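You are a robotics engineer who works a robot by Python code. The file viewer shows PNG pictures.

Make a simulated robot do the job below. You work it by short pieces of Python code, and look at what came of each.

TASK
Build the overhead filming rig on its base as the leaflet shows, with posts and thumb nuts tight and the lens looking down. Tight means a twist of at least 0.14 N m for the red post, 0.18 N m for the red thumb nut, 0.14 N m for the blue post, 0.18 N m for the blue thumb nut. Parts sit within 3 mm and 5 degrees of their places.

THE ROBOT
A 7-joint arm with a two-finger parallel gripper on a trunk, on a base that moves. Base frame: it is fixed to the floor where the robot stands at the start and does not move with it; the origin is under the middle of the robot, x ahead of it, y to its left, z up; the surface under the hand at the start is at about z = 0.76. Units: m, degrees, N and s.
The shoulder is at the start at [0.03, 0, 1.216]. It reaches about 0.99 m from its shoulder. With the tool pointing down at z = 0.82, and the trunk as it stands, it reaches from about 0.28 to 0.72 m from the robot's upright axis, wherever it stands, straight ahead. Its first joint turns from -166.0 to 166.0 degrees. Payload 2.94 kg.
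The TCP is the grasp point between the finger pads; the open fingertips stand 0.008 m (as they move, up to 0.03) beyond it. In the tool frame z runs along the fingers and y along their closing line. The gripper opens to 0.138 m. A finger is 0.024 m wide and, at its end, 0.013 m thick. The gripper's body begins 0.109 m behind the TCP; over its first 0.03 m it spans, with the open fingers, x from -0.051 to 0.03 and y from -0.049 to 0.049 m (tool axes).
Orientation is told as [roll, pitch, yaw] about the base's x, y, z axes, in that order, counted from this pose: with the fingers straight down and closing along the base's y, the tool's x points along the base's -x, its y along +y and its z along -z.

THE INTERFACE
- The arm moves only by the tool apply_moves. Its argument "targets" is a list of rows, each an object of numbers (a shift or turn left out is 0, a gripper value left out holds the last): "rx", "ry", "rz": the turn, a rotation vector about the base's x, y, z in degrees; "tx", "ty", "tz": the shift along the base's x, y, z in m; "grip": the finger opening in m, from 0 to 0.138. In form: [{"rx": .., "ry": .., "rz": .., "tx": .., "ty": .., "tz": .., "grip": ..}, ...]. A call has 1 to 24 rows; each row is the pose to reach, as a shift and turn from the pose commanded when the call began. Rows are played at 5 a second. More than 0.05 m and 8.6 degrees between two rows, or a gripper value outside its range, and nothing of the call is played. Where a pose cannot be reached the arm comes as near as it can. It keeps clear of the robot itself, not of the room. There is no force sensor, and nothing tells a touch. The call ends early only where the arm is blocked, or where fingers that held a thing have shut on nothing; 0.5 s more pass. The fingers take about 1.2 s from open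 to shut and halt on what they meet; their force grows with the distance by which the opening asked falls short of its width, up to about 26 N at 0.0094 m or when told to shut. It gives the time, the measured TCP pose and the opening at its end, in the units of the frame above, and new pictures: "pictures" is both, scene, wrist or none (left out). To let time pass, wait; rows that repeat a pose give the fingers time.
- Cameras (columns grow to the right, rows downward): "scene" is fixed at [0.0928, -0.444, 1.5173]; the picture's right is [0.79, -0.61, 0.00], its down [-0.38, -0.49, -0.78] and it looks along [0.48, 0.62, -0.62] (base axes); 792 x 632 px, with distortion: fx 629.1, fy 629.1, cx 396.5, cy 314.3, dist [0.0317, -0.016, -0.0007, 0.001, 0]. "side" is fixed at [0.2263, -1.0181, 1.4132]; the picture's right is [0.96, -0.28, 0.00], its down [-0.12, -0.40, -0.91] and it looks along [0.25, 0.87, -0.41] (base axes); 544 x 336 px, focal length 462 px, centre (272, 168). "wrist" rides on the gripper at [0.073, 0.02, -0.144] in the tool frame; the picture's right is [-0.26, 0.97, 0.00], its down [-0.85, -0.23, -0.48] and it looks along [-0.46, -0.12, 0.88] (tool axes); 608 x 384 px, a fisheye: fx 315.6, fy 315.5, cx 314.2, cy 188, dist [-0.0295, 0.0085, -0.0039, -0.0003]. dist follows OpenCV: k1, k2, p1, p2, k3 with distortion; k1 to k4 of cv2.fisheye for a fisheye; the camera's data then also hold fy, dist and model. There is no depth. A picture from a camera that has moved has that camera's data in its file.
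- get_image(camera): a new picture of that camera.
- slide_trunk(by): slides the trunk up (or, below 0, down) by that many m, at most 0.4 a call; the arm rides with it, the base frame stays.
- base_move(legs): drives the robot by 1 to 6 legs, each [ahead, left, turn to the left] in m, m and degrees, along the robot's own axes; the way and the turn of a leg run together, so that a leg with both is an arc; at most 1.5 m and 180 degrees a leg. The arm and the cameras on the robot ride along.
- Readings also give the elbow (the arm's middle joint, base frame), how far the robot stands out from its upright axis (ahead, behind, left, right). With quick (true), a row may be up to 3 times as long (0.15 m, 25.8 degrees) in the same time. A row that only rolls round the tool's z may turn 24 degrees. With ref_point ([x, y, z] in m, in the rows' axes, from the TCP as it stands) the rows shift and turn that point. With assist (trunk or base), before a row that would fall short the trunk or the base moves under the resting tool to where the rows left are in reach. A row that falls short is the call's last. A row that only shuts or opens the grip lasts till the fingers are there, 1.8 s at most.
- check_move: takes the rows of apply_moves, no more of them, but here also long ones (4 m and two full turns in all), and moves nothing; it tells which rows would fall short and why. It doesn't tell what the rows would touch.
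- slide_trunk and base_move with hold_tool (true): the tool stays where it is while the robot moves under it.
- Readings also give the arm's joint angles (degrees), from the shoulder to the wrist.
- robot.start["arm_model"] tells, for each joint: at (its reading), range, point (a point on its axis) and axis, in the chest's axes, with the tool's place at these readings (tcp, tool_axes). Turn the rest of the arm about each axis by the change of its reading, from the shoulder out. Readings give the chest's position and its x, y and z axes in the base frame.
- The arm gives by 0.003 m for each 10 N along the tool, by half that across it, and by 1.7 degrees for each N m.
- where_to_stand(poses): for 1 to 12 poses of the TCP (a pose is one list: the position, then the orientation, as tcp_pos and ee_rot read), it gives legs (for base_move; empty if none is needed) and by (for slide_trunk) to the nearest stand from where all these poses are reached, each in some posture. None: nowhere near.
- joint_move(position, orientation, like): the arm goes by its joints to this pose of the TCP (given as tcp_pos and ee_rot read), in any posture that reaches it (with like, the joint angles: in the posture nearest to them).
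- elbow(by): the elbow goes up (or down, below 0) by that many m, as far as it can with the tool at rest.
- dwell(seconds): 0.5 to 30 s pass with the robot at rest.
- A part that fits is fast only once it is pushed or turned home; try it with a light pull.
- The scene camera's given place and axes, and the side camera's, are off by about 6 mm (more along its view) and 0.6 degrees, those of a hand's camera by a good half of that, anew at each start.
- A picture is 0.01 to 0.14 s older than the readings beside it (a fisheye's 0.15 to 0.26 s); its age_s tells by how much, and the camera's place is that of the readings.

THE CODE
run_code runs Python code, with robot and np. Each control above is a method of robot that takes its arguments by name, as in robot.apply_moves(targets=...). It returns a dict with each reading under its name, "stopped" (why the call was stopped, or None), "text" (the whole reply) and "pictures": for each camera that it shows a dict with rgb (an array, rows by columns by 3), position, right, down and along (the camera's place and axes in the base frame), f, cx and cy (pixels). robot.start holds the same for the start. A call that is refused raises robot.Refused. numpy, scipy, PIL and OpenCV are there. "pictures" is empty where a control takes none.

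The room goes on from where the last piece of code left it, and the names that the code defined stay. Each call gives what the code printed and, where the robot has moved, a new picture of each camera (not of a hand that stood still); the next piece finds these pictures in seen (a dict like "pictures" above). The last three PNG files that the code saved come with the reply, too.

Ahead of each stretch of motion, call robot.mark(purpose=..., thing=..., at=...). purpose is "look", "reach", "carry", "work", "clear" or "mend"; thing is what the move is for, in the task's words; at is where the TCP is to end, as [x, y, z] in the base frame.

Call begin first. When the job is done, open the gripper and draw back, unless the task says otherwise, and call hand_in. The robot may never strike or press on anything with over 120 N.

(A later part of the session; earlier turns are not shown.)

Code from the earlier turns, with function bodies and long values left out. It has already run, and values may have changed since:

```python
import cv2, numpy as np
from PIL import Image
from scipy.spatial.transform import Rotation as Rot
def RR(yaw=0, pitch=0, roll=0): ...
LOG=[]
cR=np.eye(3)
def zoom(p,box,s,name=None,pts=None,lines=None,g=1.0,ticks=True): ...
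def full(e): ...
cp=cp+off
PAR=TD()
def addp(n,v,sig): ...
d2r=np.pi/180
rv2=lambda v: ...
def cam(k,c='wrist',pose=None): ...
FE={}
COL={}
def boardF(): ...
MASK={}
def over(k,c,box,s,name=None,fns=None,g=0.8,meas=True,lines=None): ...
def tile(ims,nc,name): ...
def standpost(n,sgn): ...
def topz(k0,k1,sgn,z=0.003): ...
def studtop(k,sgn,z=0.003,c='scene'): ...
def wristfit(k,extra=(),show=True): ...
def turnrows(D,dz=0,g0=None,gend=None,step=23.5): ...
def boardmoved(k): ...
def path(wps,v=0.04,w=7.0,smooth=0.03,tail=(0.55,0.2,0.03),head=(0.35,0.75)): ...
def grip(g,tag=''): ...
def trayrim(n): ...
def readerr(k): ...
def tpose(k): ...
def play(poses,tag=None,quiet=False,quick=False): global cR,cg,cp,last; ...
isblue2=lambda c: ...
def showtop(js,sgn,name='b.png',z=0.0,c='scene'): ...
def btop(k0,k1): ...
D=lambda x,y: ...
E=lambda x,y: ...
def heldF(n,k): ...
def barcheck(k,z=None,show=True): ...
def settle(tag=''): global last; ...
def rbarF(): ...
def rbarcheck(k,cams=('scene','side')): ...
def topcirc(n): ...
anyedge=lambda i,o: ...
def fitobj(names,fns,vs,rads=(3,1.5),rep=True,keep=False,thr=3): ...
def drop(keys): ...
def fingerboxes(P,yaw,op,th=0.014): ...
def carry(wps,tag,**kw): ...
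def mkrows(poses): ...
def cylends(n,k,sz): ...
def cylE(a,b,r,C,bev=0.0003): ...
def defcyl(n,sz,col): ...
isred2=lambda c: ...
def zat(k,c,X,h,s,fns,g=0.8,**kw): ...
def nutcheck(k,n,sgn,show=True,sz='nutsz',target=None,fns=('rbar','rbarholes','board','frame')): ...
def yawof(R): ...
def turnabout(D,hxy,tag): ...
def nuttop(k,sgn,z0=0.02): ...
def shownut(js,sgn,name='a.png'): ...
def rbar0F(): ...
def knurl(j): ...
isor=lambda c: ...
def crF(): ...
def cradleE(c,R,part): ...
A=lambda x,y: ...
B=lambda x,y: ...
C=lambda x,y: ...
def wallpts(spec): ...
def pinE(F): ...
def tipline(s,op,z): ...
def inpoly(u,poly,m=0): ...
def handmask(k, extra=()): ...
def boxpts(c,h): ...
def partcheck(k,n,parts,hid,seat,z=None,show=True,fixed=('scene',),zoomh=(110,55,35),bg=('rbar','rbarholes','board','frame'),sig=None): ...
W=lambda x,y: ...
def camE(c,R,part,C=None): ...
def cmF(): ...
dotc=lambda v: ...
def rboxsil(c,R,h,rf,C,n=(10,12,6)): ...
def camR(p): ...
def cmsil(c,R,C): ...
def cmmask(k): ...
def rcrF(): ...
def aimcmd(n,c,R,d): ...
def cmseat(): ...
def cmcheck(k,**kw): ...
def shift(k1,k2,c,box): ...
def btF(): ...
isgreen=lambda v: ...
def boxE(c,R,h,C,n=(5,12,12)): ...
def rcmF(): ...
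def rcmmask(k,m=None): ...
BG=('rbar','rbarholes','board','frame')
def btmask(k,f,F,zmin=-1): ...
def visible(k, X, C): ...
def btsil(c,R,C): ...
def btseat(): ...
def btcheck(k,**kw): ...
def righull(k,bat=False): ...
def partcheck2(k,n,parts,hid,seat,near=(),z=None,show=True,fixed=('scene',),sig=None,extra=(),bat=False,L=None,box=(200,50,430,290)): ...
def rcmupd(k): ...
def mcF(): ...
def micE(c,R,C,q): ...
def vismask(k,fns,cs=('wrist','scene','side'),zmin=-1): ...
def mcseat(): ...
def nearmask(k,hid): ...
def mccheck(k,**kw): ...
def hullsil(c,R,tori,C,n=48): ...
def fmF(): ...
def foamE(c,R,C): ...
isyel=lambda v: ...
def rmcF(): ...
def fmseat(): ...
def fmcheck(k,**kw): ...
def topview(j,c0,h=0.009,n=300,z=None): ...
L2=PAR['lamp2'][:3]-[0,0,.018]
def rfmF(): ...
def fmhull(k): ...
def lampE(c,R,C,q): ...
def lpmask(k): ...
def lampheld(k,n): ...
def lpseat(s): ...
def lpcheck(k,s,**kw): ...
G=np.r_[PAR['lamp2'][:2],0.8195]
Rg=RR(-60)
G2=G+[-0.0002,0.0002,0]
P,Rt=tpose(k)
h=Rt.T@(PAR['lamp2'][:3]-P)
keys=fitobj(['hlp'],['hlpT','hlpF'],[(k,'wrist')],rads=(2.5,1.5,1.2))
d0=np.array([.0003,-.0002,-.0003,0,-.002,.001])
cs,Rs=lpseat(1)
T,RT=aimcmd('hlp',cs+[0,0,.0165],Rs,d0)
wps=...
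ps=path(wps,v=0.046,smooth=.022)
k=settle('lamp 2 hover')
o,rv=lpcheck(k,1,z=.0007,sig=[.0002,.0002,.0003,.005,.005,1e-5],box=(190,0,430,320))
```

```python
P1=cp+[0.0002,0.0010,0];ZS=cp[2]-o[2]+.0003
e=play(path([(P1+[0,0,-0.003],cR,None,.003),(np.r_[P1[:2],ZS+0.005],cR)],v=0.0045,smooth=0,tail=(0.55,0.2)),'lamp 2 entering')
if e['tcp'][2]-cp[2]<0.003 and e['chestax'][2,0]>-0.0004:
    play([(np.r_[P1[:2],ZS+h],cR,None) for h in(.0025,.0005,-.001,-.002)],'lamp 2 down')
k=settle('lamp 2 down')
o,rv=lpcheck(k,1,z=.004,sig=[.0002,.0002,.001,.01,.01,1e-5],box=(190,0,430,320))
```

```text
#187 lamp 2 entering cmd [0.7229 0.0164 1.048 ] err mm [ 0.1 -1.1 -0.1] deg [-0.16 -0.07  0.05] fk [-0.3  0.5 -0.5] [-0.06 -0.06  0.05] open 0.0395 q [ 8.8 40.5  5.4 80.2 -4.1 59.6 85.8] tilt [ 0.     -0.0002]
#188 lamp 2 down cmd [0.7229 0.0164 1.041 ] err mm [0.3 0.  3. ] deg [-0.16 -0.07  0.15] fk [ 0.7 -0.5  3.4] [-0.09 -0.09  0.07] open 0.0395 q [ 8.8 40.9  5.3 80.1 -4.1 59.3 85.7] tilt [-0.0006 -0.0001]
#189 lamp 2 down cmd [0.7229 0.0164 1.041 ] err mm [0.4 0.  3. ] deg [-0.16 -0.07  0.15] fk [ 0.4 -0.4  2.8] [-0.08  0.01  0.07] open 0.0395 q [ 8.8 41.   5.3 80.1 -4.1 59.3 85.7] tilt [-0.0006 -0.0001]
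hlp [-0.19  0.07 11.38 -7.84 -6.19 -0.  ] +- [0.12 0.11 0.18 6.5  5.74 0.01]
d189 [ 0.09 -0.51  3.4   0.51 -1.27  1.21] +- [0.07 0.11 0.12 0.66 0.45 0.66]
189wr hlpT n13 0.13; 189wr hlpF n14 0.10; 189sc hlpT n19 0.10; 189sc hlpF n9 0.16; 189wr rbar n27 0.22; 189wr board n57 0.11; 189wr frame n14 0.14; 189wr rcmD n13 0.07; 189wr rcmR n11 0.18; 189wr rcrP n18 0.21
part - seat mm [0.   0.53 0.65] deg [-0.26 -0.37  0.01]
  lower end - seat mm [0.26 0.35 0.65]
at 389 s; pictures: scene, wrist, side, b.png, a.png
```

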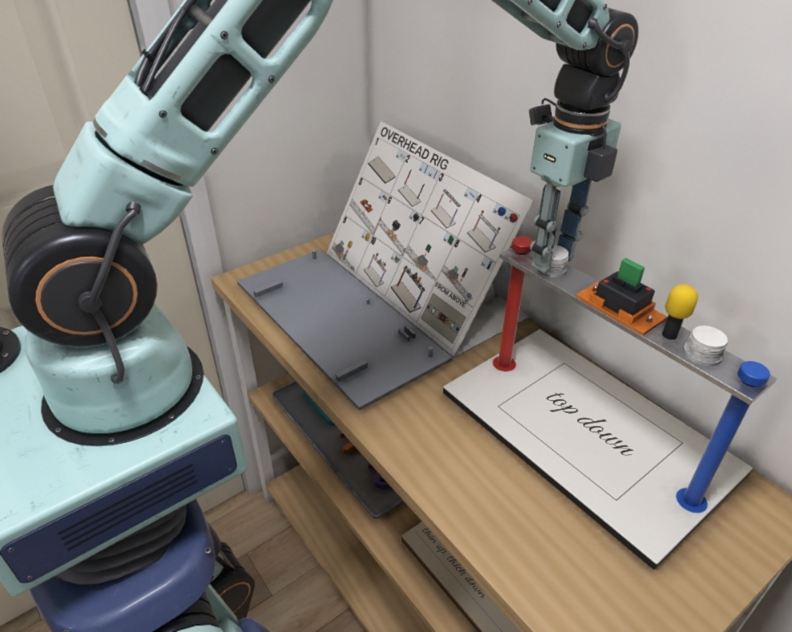

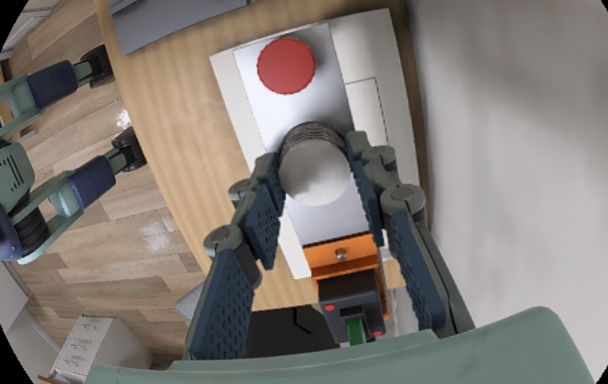

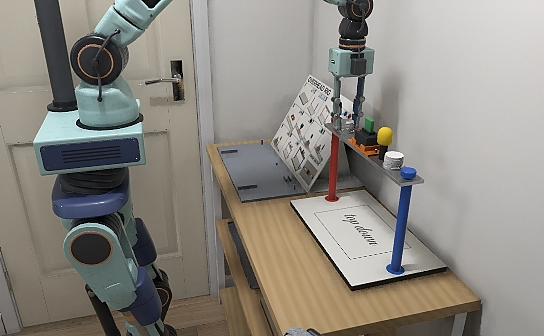

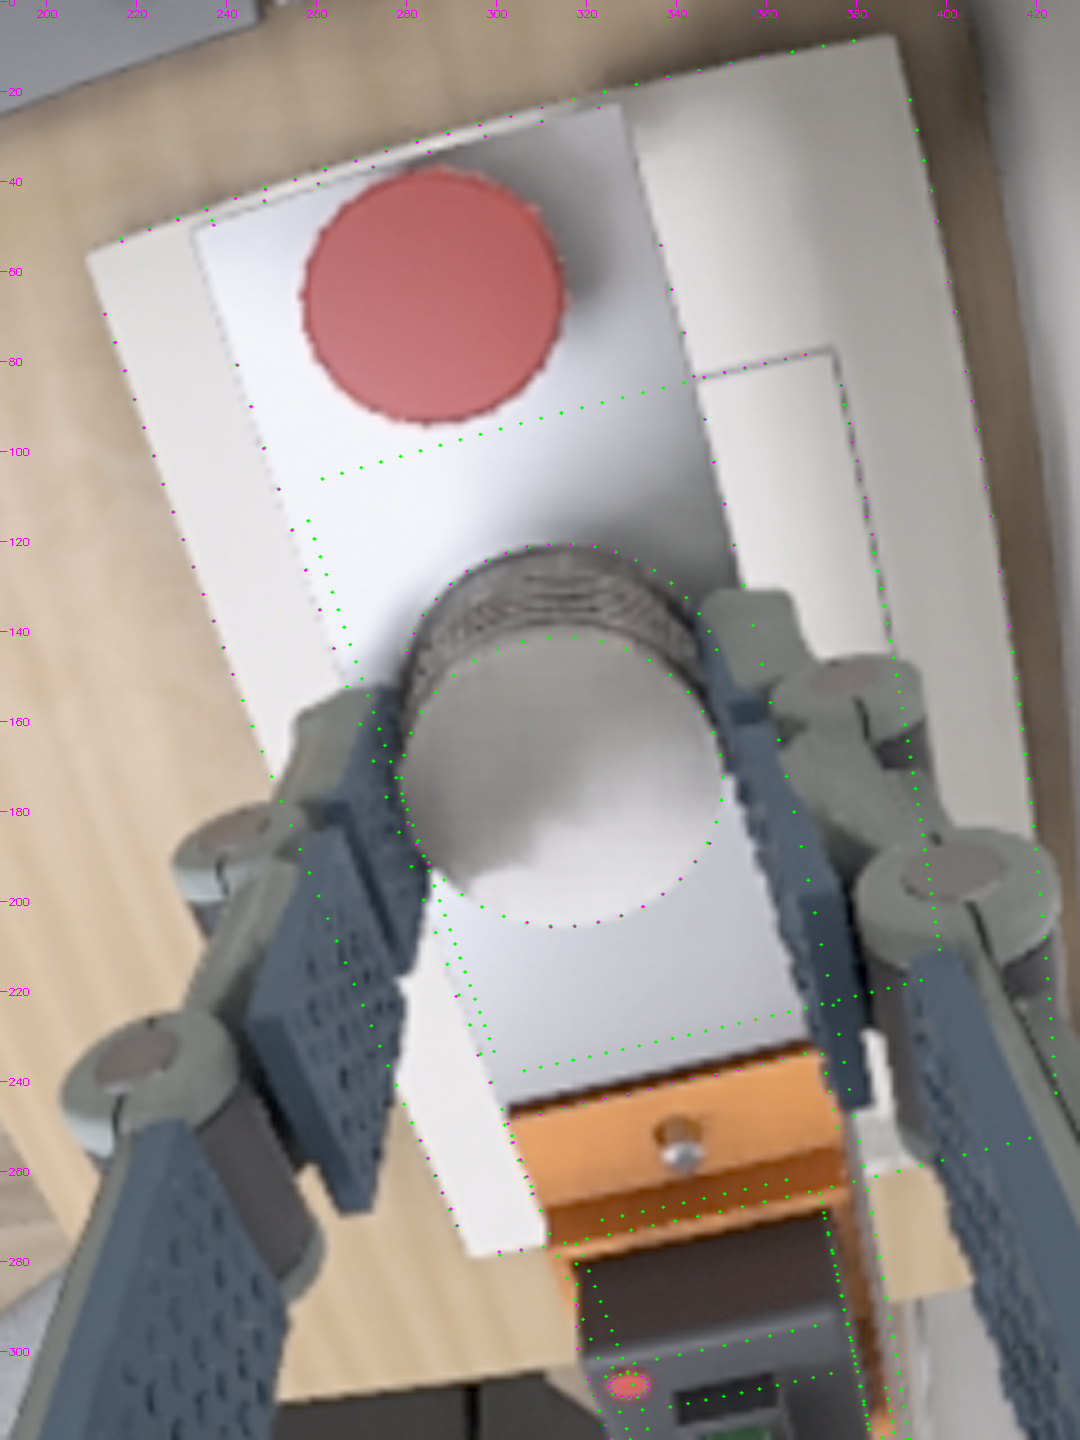

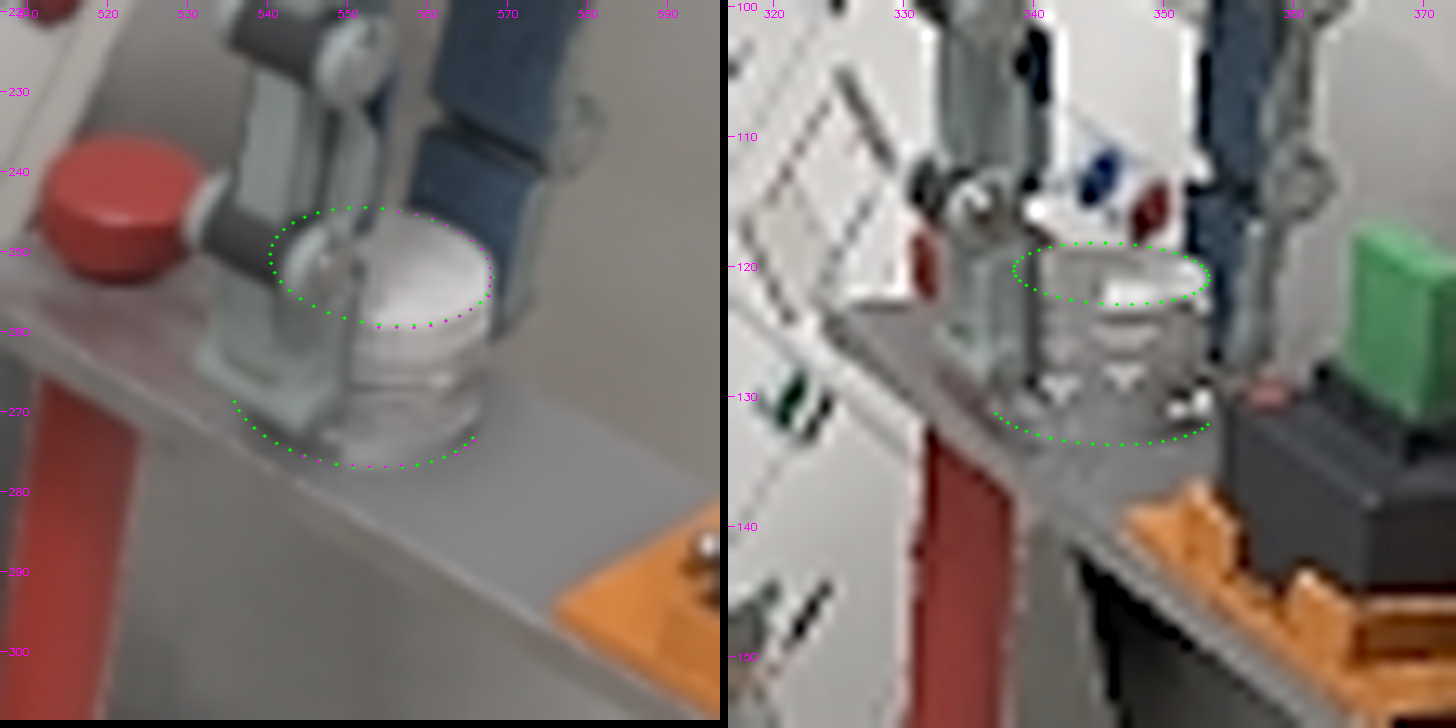

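```python
E=np.array([0.57,0.04,1.14])
robot.mark(purpose='clear',thing='lamp',at=E.tolist())
t=np.r_[cp[0],cp[1]-.0003,ZS+.0003]
e=full(play([(t,cR,None),(t,cR,0.062)],'lamp 2 released'));kr=len(LOG)-1
play(path([(cp+[0,0,0.06],cR,None,0.03),(E,RR(-88.4))],v=0.04,smooth=0.02),'clear');k=settle('clear')
zoom(cam(k,'scene'),(430,210,790,570),3.6,'a.png',ticks=False);zoom(cam(k,'side'),(280,95,460,300),6,'b.png',ticks=False);
```

```text
#190 lamp 2 released cmd [0.7229 0.0161 1.0433] err mm [ 0.6 -0.2  0.2] deg [-0.16  0.03  0.15] fk [-0.4  0.4 -0. ] [-0.    0.04  0.03] open 0.0617 q [ 8.8 40.9  5.3 80.3 -4.  59.2 85.7] tilt [0. 0.]
#191 clear cmd [0.57 0.04 1.14] err mm [ 0.6 -1.1  1.3] deg [-0.1  0.1  0.1] fk [-0.9 -0.3  2.9] [ 0.01  0.   -0.12] open 0.0617 q [ 10.5  11.3   7.1 109.2  -1.6  59.6  85.8] tilt [0.0001 0.    ]
#192 clear cmd [0.57 0.04 1.14] err mm [ 0.8 -1.2  1.3] deg [-0.11  0.2   0.1 ] fk [-0.7 -0.4  2.8] [ 0.03  0.1  -0.12] open 0.0617 q [ 10.5  11.4   7.1 109.1  -1.6  59.7  85.8] tilt [0. 0.]
at 392 s; pictures: scene, wrist, side, a.png, b.png
```

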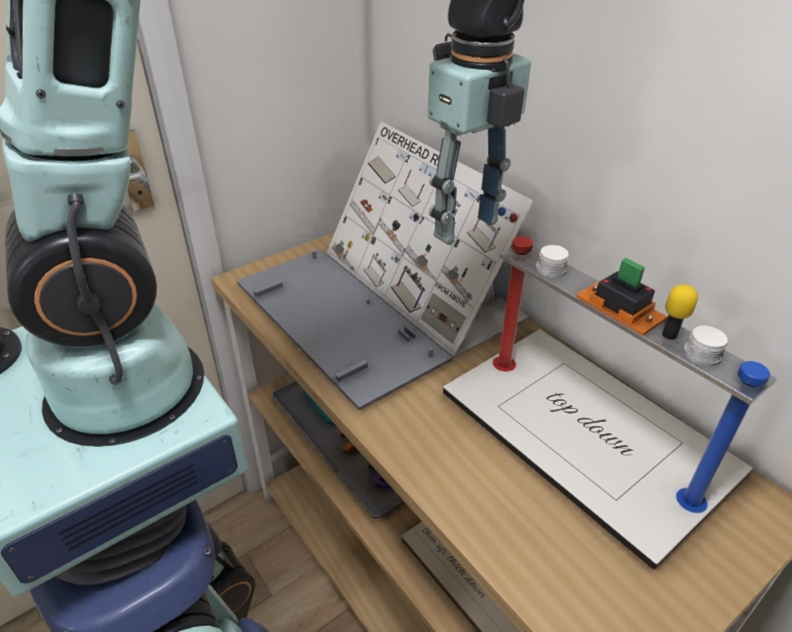

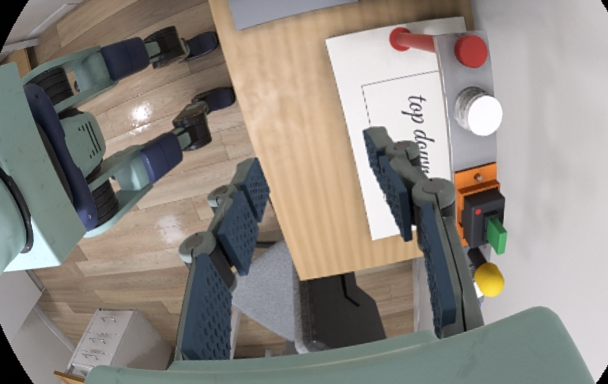

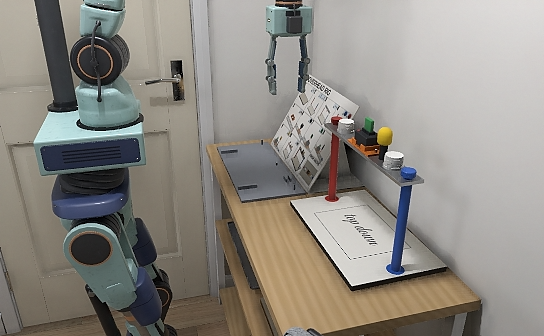

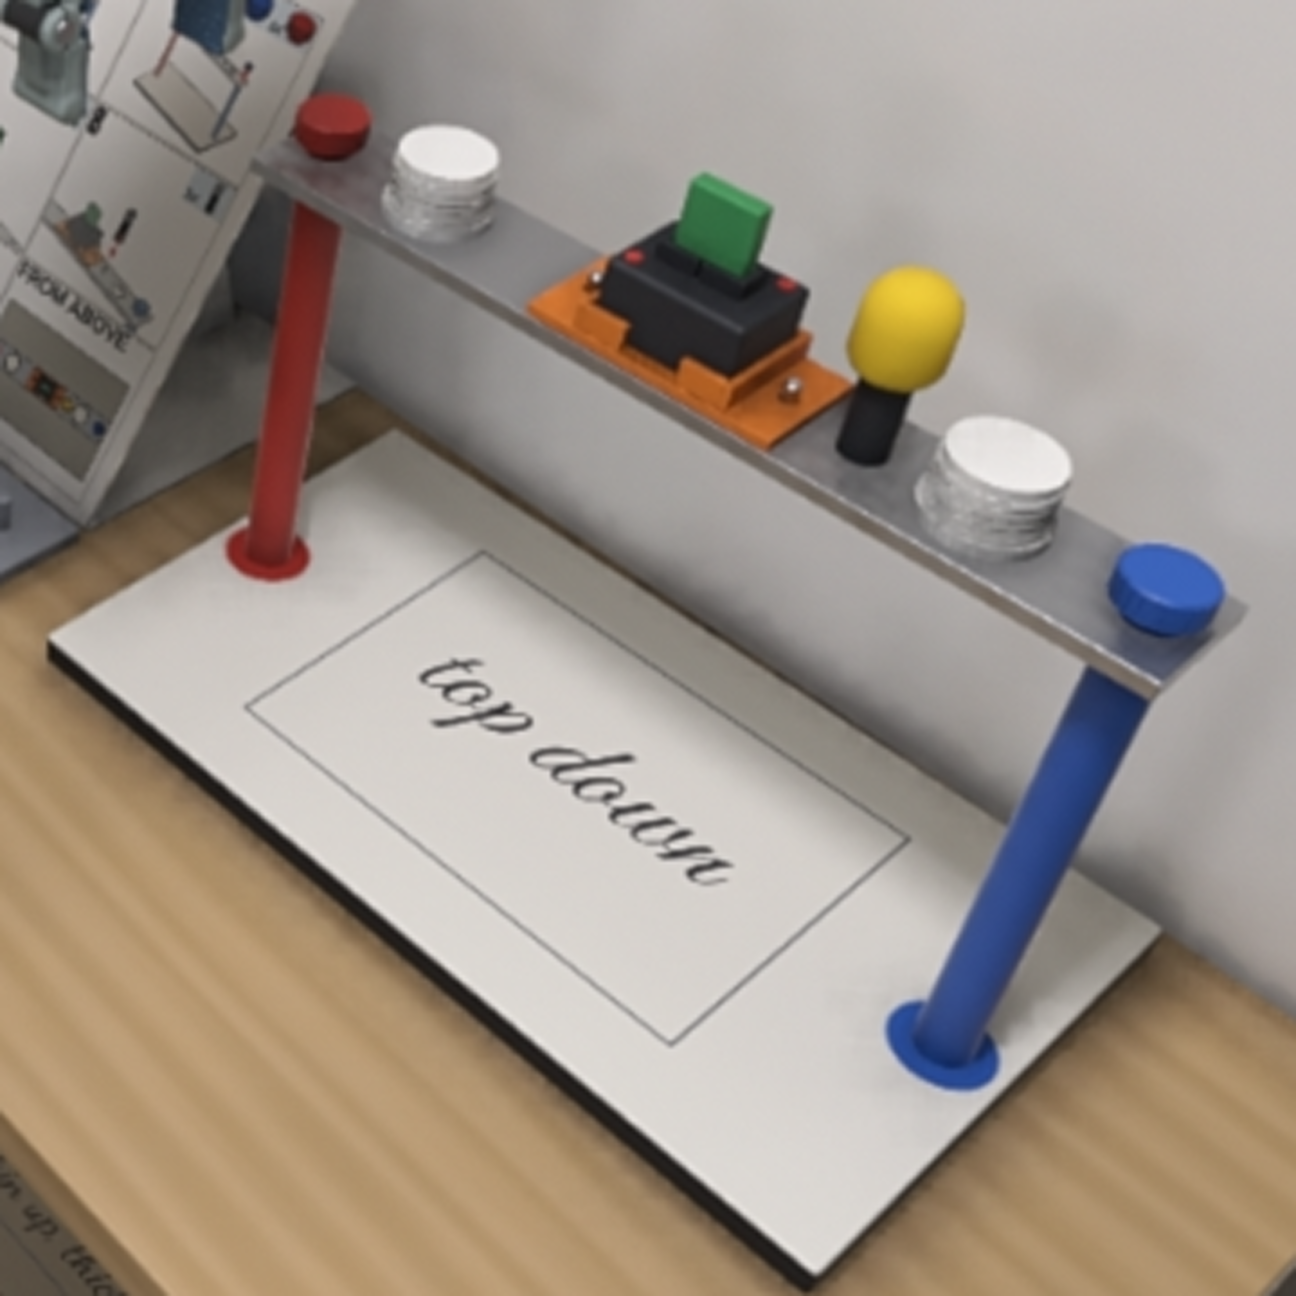

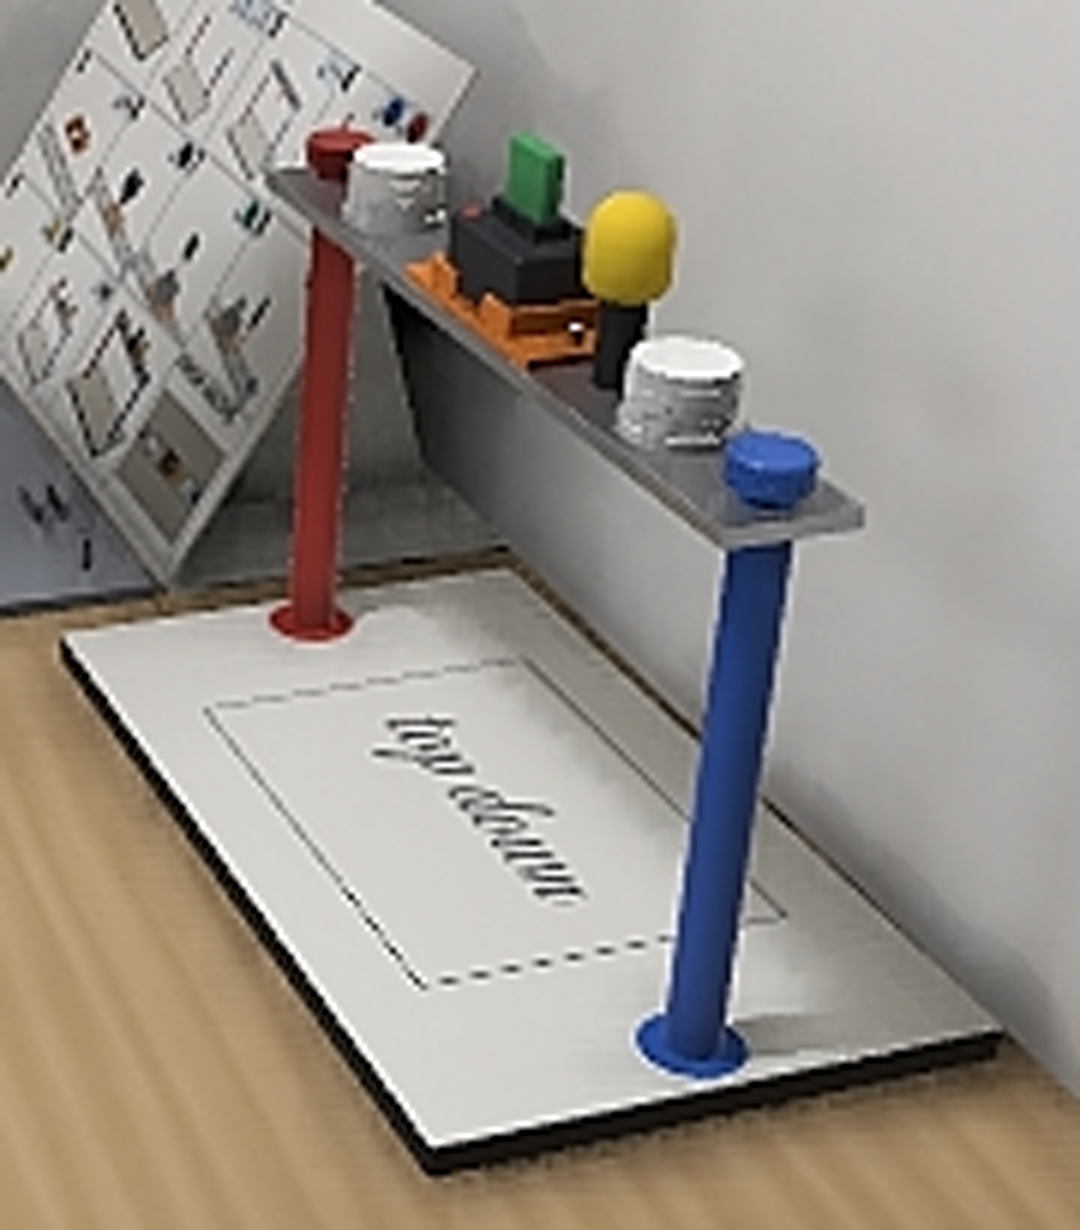

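```python
k=192;cb,Rb=boardF()
for s,n in((-1,'rl1'),(1,'rl2')):
    addp(n,lpseat(s)[0],.003);FE[n]=(lambda n:lambda k,C:lampE(PAR[n],np.eye(3),C,'T'))(n);COL[n]=COL['lamp1T']
addp('rbt',np.zeros(6),[.002]*3+[.03]*3);BT0=btseat()
def rbtF(): h=PAR['rbt'];return BT0[0]+h[:3],BT0[1]@rv2(h[3:])
FE['rbt']=lambda k,C:btsil(*rbtF(),C)[0];COL['rbt']=COL['btR']
addp('d192',readerr(k),[.001]*3+[.15*d2r]*3);m=handmask(k)
for f in BG+('rl1','rl2','rfm','rcmD'): MASK[(k,'wrist',f)]=m
drop(fitobj(['d192'],('rbar','board','frame','rcmD'),[(k,'wrist')],rads=(3,2,1.2),rep=False))
for j in(k,166,144): btmask(j,'rbt',rbtF(),rcmF()[0][2]+.009)
vs=[(k,'wrist'),(k,'scene'),(k,'side')]
ks=fitobj(['rl1'],['rl1'],vs[1:]+[(181,'wrist')],rads=(2,1.2),rep=False)+fitobj(['rl2'],['rl2'],vs,rads=(2,1.2),rep=False)+fitobj(['rbt'],['rbt'],vs[:2]+[(166,'wrist'),(144,'wrist')],rads=(2,1.2),rep=False)+fitobj(['rfm'],['rfm'],[(k,'wrist'),(k,'scene'),(171,'wrist'),(179,'wrist'),(166,'wrist')],rads=(2,1.2),rep=False)
over(k,'scene',(490,220,780,410),5,'a.png',['rl1','rl2','rbt','rfm','rmcS','rcmD','rcrP','rbar'],meas=False);drop(ks)
for nm,(c,R),nom in(('bar',rbarF(),(0,0,.228)),('cradle',rcrF(),(0,0,.228)),('camera',rcmF(),(0,0,.265)),('battery',rbtF(),(0,0,.299)),('mic',rmcF(),(0,-.072,.286)),('foam',(rfmF()[0]-[0,0,PAR['fmsz'][1]],rfmF()[1]),(0,-.072,.264)),('lamp blue',(PAR['rl1'],Rb),(0,-.116,.256)),('lamp red',(PAR['rl2'],Rb),(0,.116,.256))):
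    d=Rb.T@(c-cb)-nom;print(nm,(d*1e3).round(1),'|%.1f| mm'%(np.linalg.norm(d)*1e3),'%.1f deg'%np.degrees(Rot.from_matrix(R@Rb.T).magnitude()))
print('nuts unchanged since tightening',shift(103,k,'scene',(508,233,536,256)),shift(103,k,'scene',(735,358,773,390)),'posts',shift(103,k,'scene',(490,340,520,374)),shift(103,k,'scene',(674,470,715,514)))
```

```text
d192 [ 0.21 -1.05  1.08  2.26  4.19  0.26] +- [0.39 0.32 0.41 0.89 1.13 0.95]
rl1 [ 729.86 -217.02 1032.95] +- [0.09 0.08 0.11]
rl2 [ 723.21   15.67 1032.9 ] +- [0.14 0.1  0.14]
rbt [  0.46   0.32   0.03   1.17 -19.79   2.28] +- [0.05 0.08 0.13 6.1  5.87 5.65]
rfm [ -0.16  -0.29 -21.08   9.25  -6.5   -0.  ] +- [0.09 0.11 0.12 4.18 3.87 0.01]
bar [-0.1 -0.2 -0. ] |0.3| mm 0.2 deg
cradle [-1.2 -0.2  0. ] |1.2| mm 0.4 deg
camera [-1.2 -1.1  0.3] |1.7| mm 0.5 deg
battery [-0.7 -0.8  0.3] |1.2| mm 1.3 deg
mic [ 0.1 -0.1  0.9] |0.9| mm 0.2 deg
foam [-0.1 -0.3  1.8] |1.8| mm 0.7 deg
lamp blue [ 0.6 -0.4  0.5] |0.9| mm 0.0 deg
lamp red [-0.3  0.3  0.4] |0.6| mm 0.0 deg
nuts unchanged since tightening [-0.11 -0.11] [-0.04 -0.  ] posts [-0.07 -0.03] [ 0.01 -0.02]
at 392 s; pictures: a.png
```

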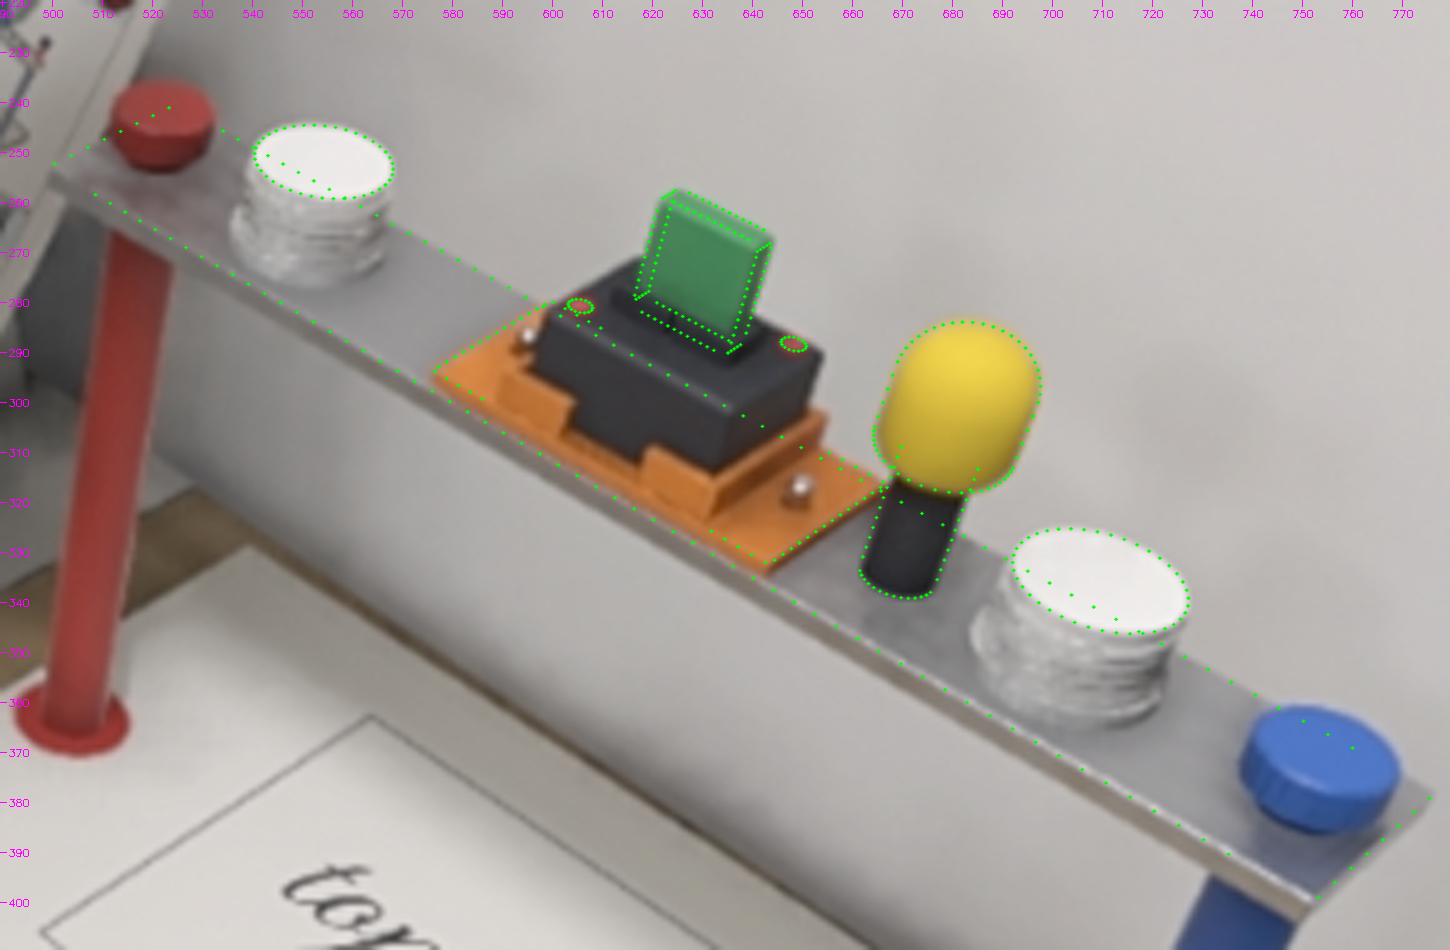

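```python
for j in(153,161,163,165,166,168): print(j,LOG[j]['tag'],shift(192,j,'scene',(683,309,697,322)),shift(192,j,'side',(383,141,393,149)))
X=rfmF()[0]-[0,0,.025]
tile([zat(j,'scene',X,26,8,['rfm'],meas=False) for j in(163,165,192)]+[zat(j,'side',X,16,13,['rfm'],meas=False) for j in(163,165,192)],3,'a.png')
```

```text
153 foam down [0.16 0.04] [-0.01  0.03]
161 foam down [ 0.16 -0.06] [0.03 0.03]
163 foam pressed [ 0.11 -0.02] [-0.02 -0.01]
165 foam pulled [ 0.06 -0.  ] [-0.04 -0.01]
166 foam released [-0.06  0.25] [-0.01 -0.04]
168 at lamp 1 [ 0.05 -0.05] [ 0.   -0.04]
at 392 s; pictures: a.png
```

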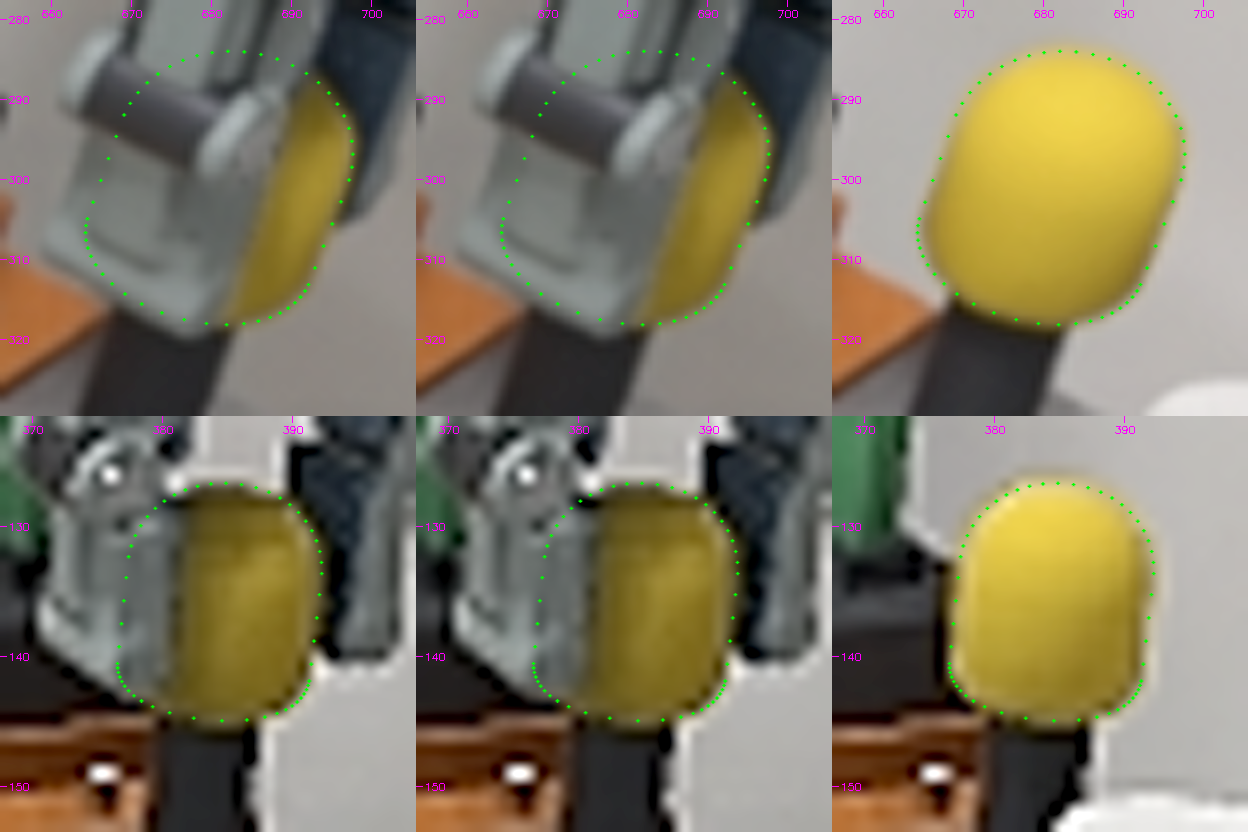

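Request:
hand_in()

```text
Handed in.
```

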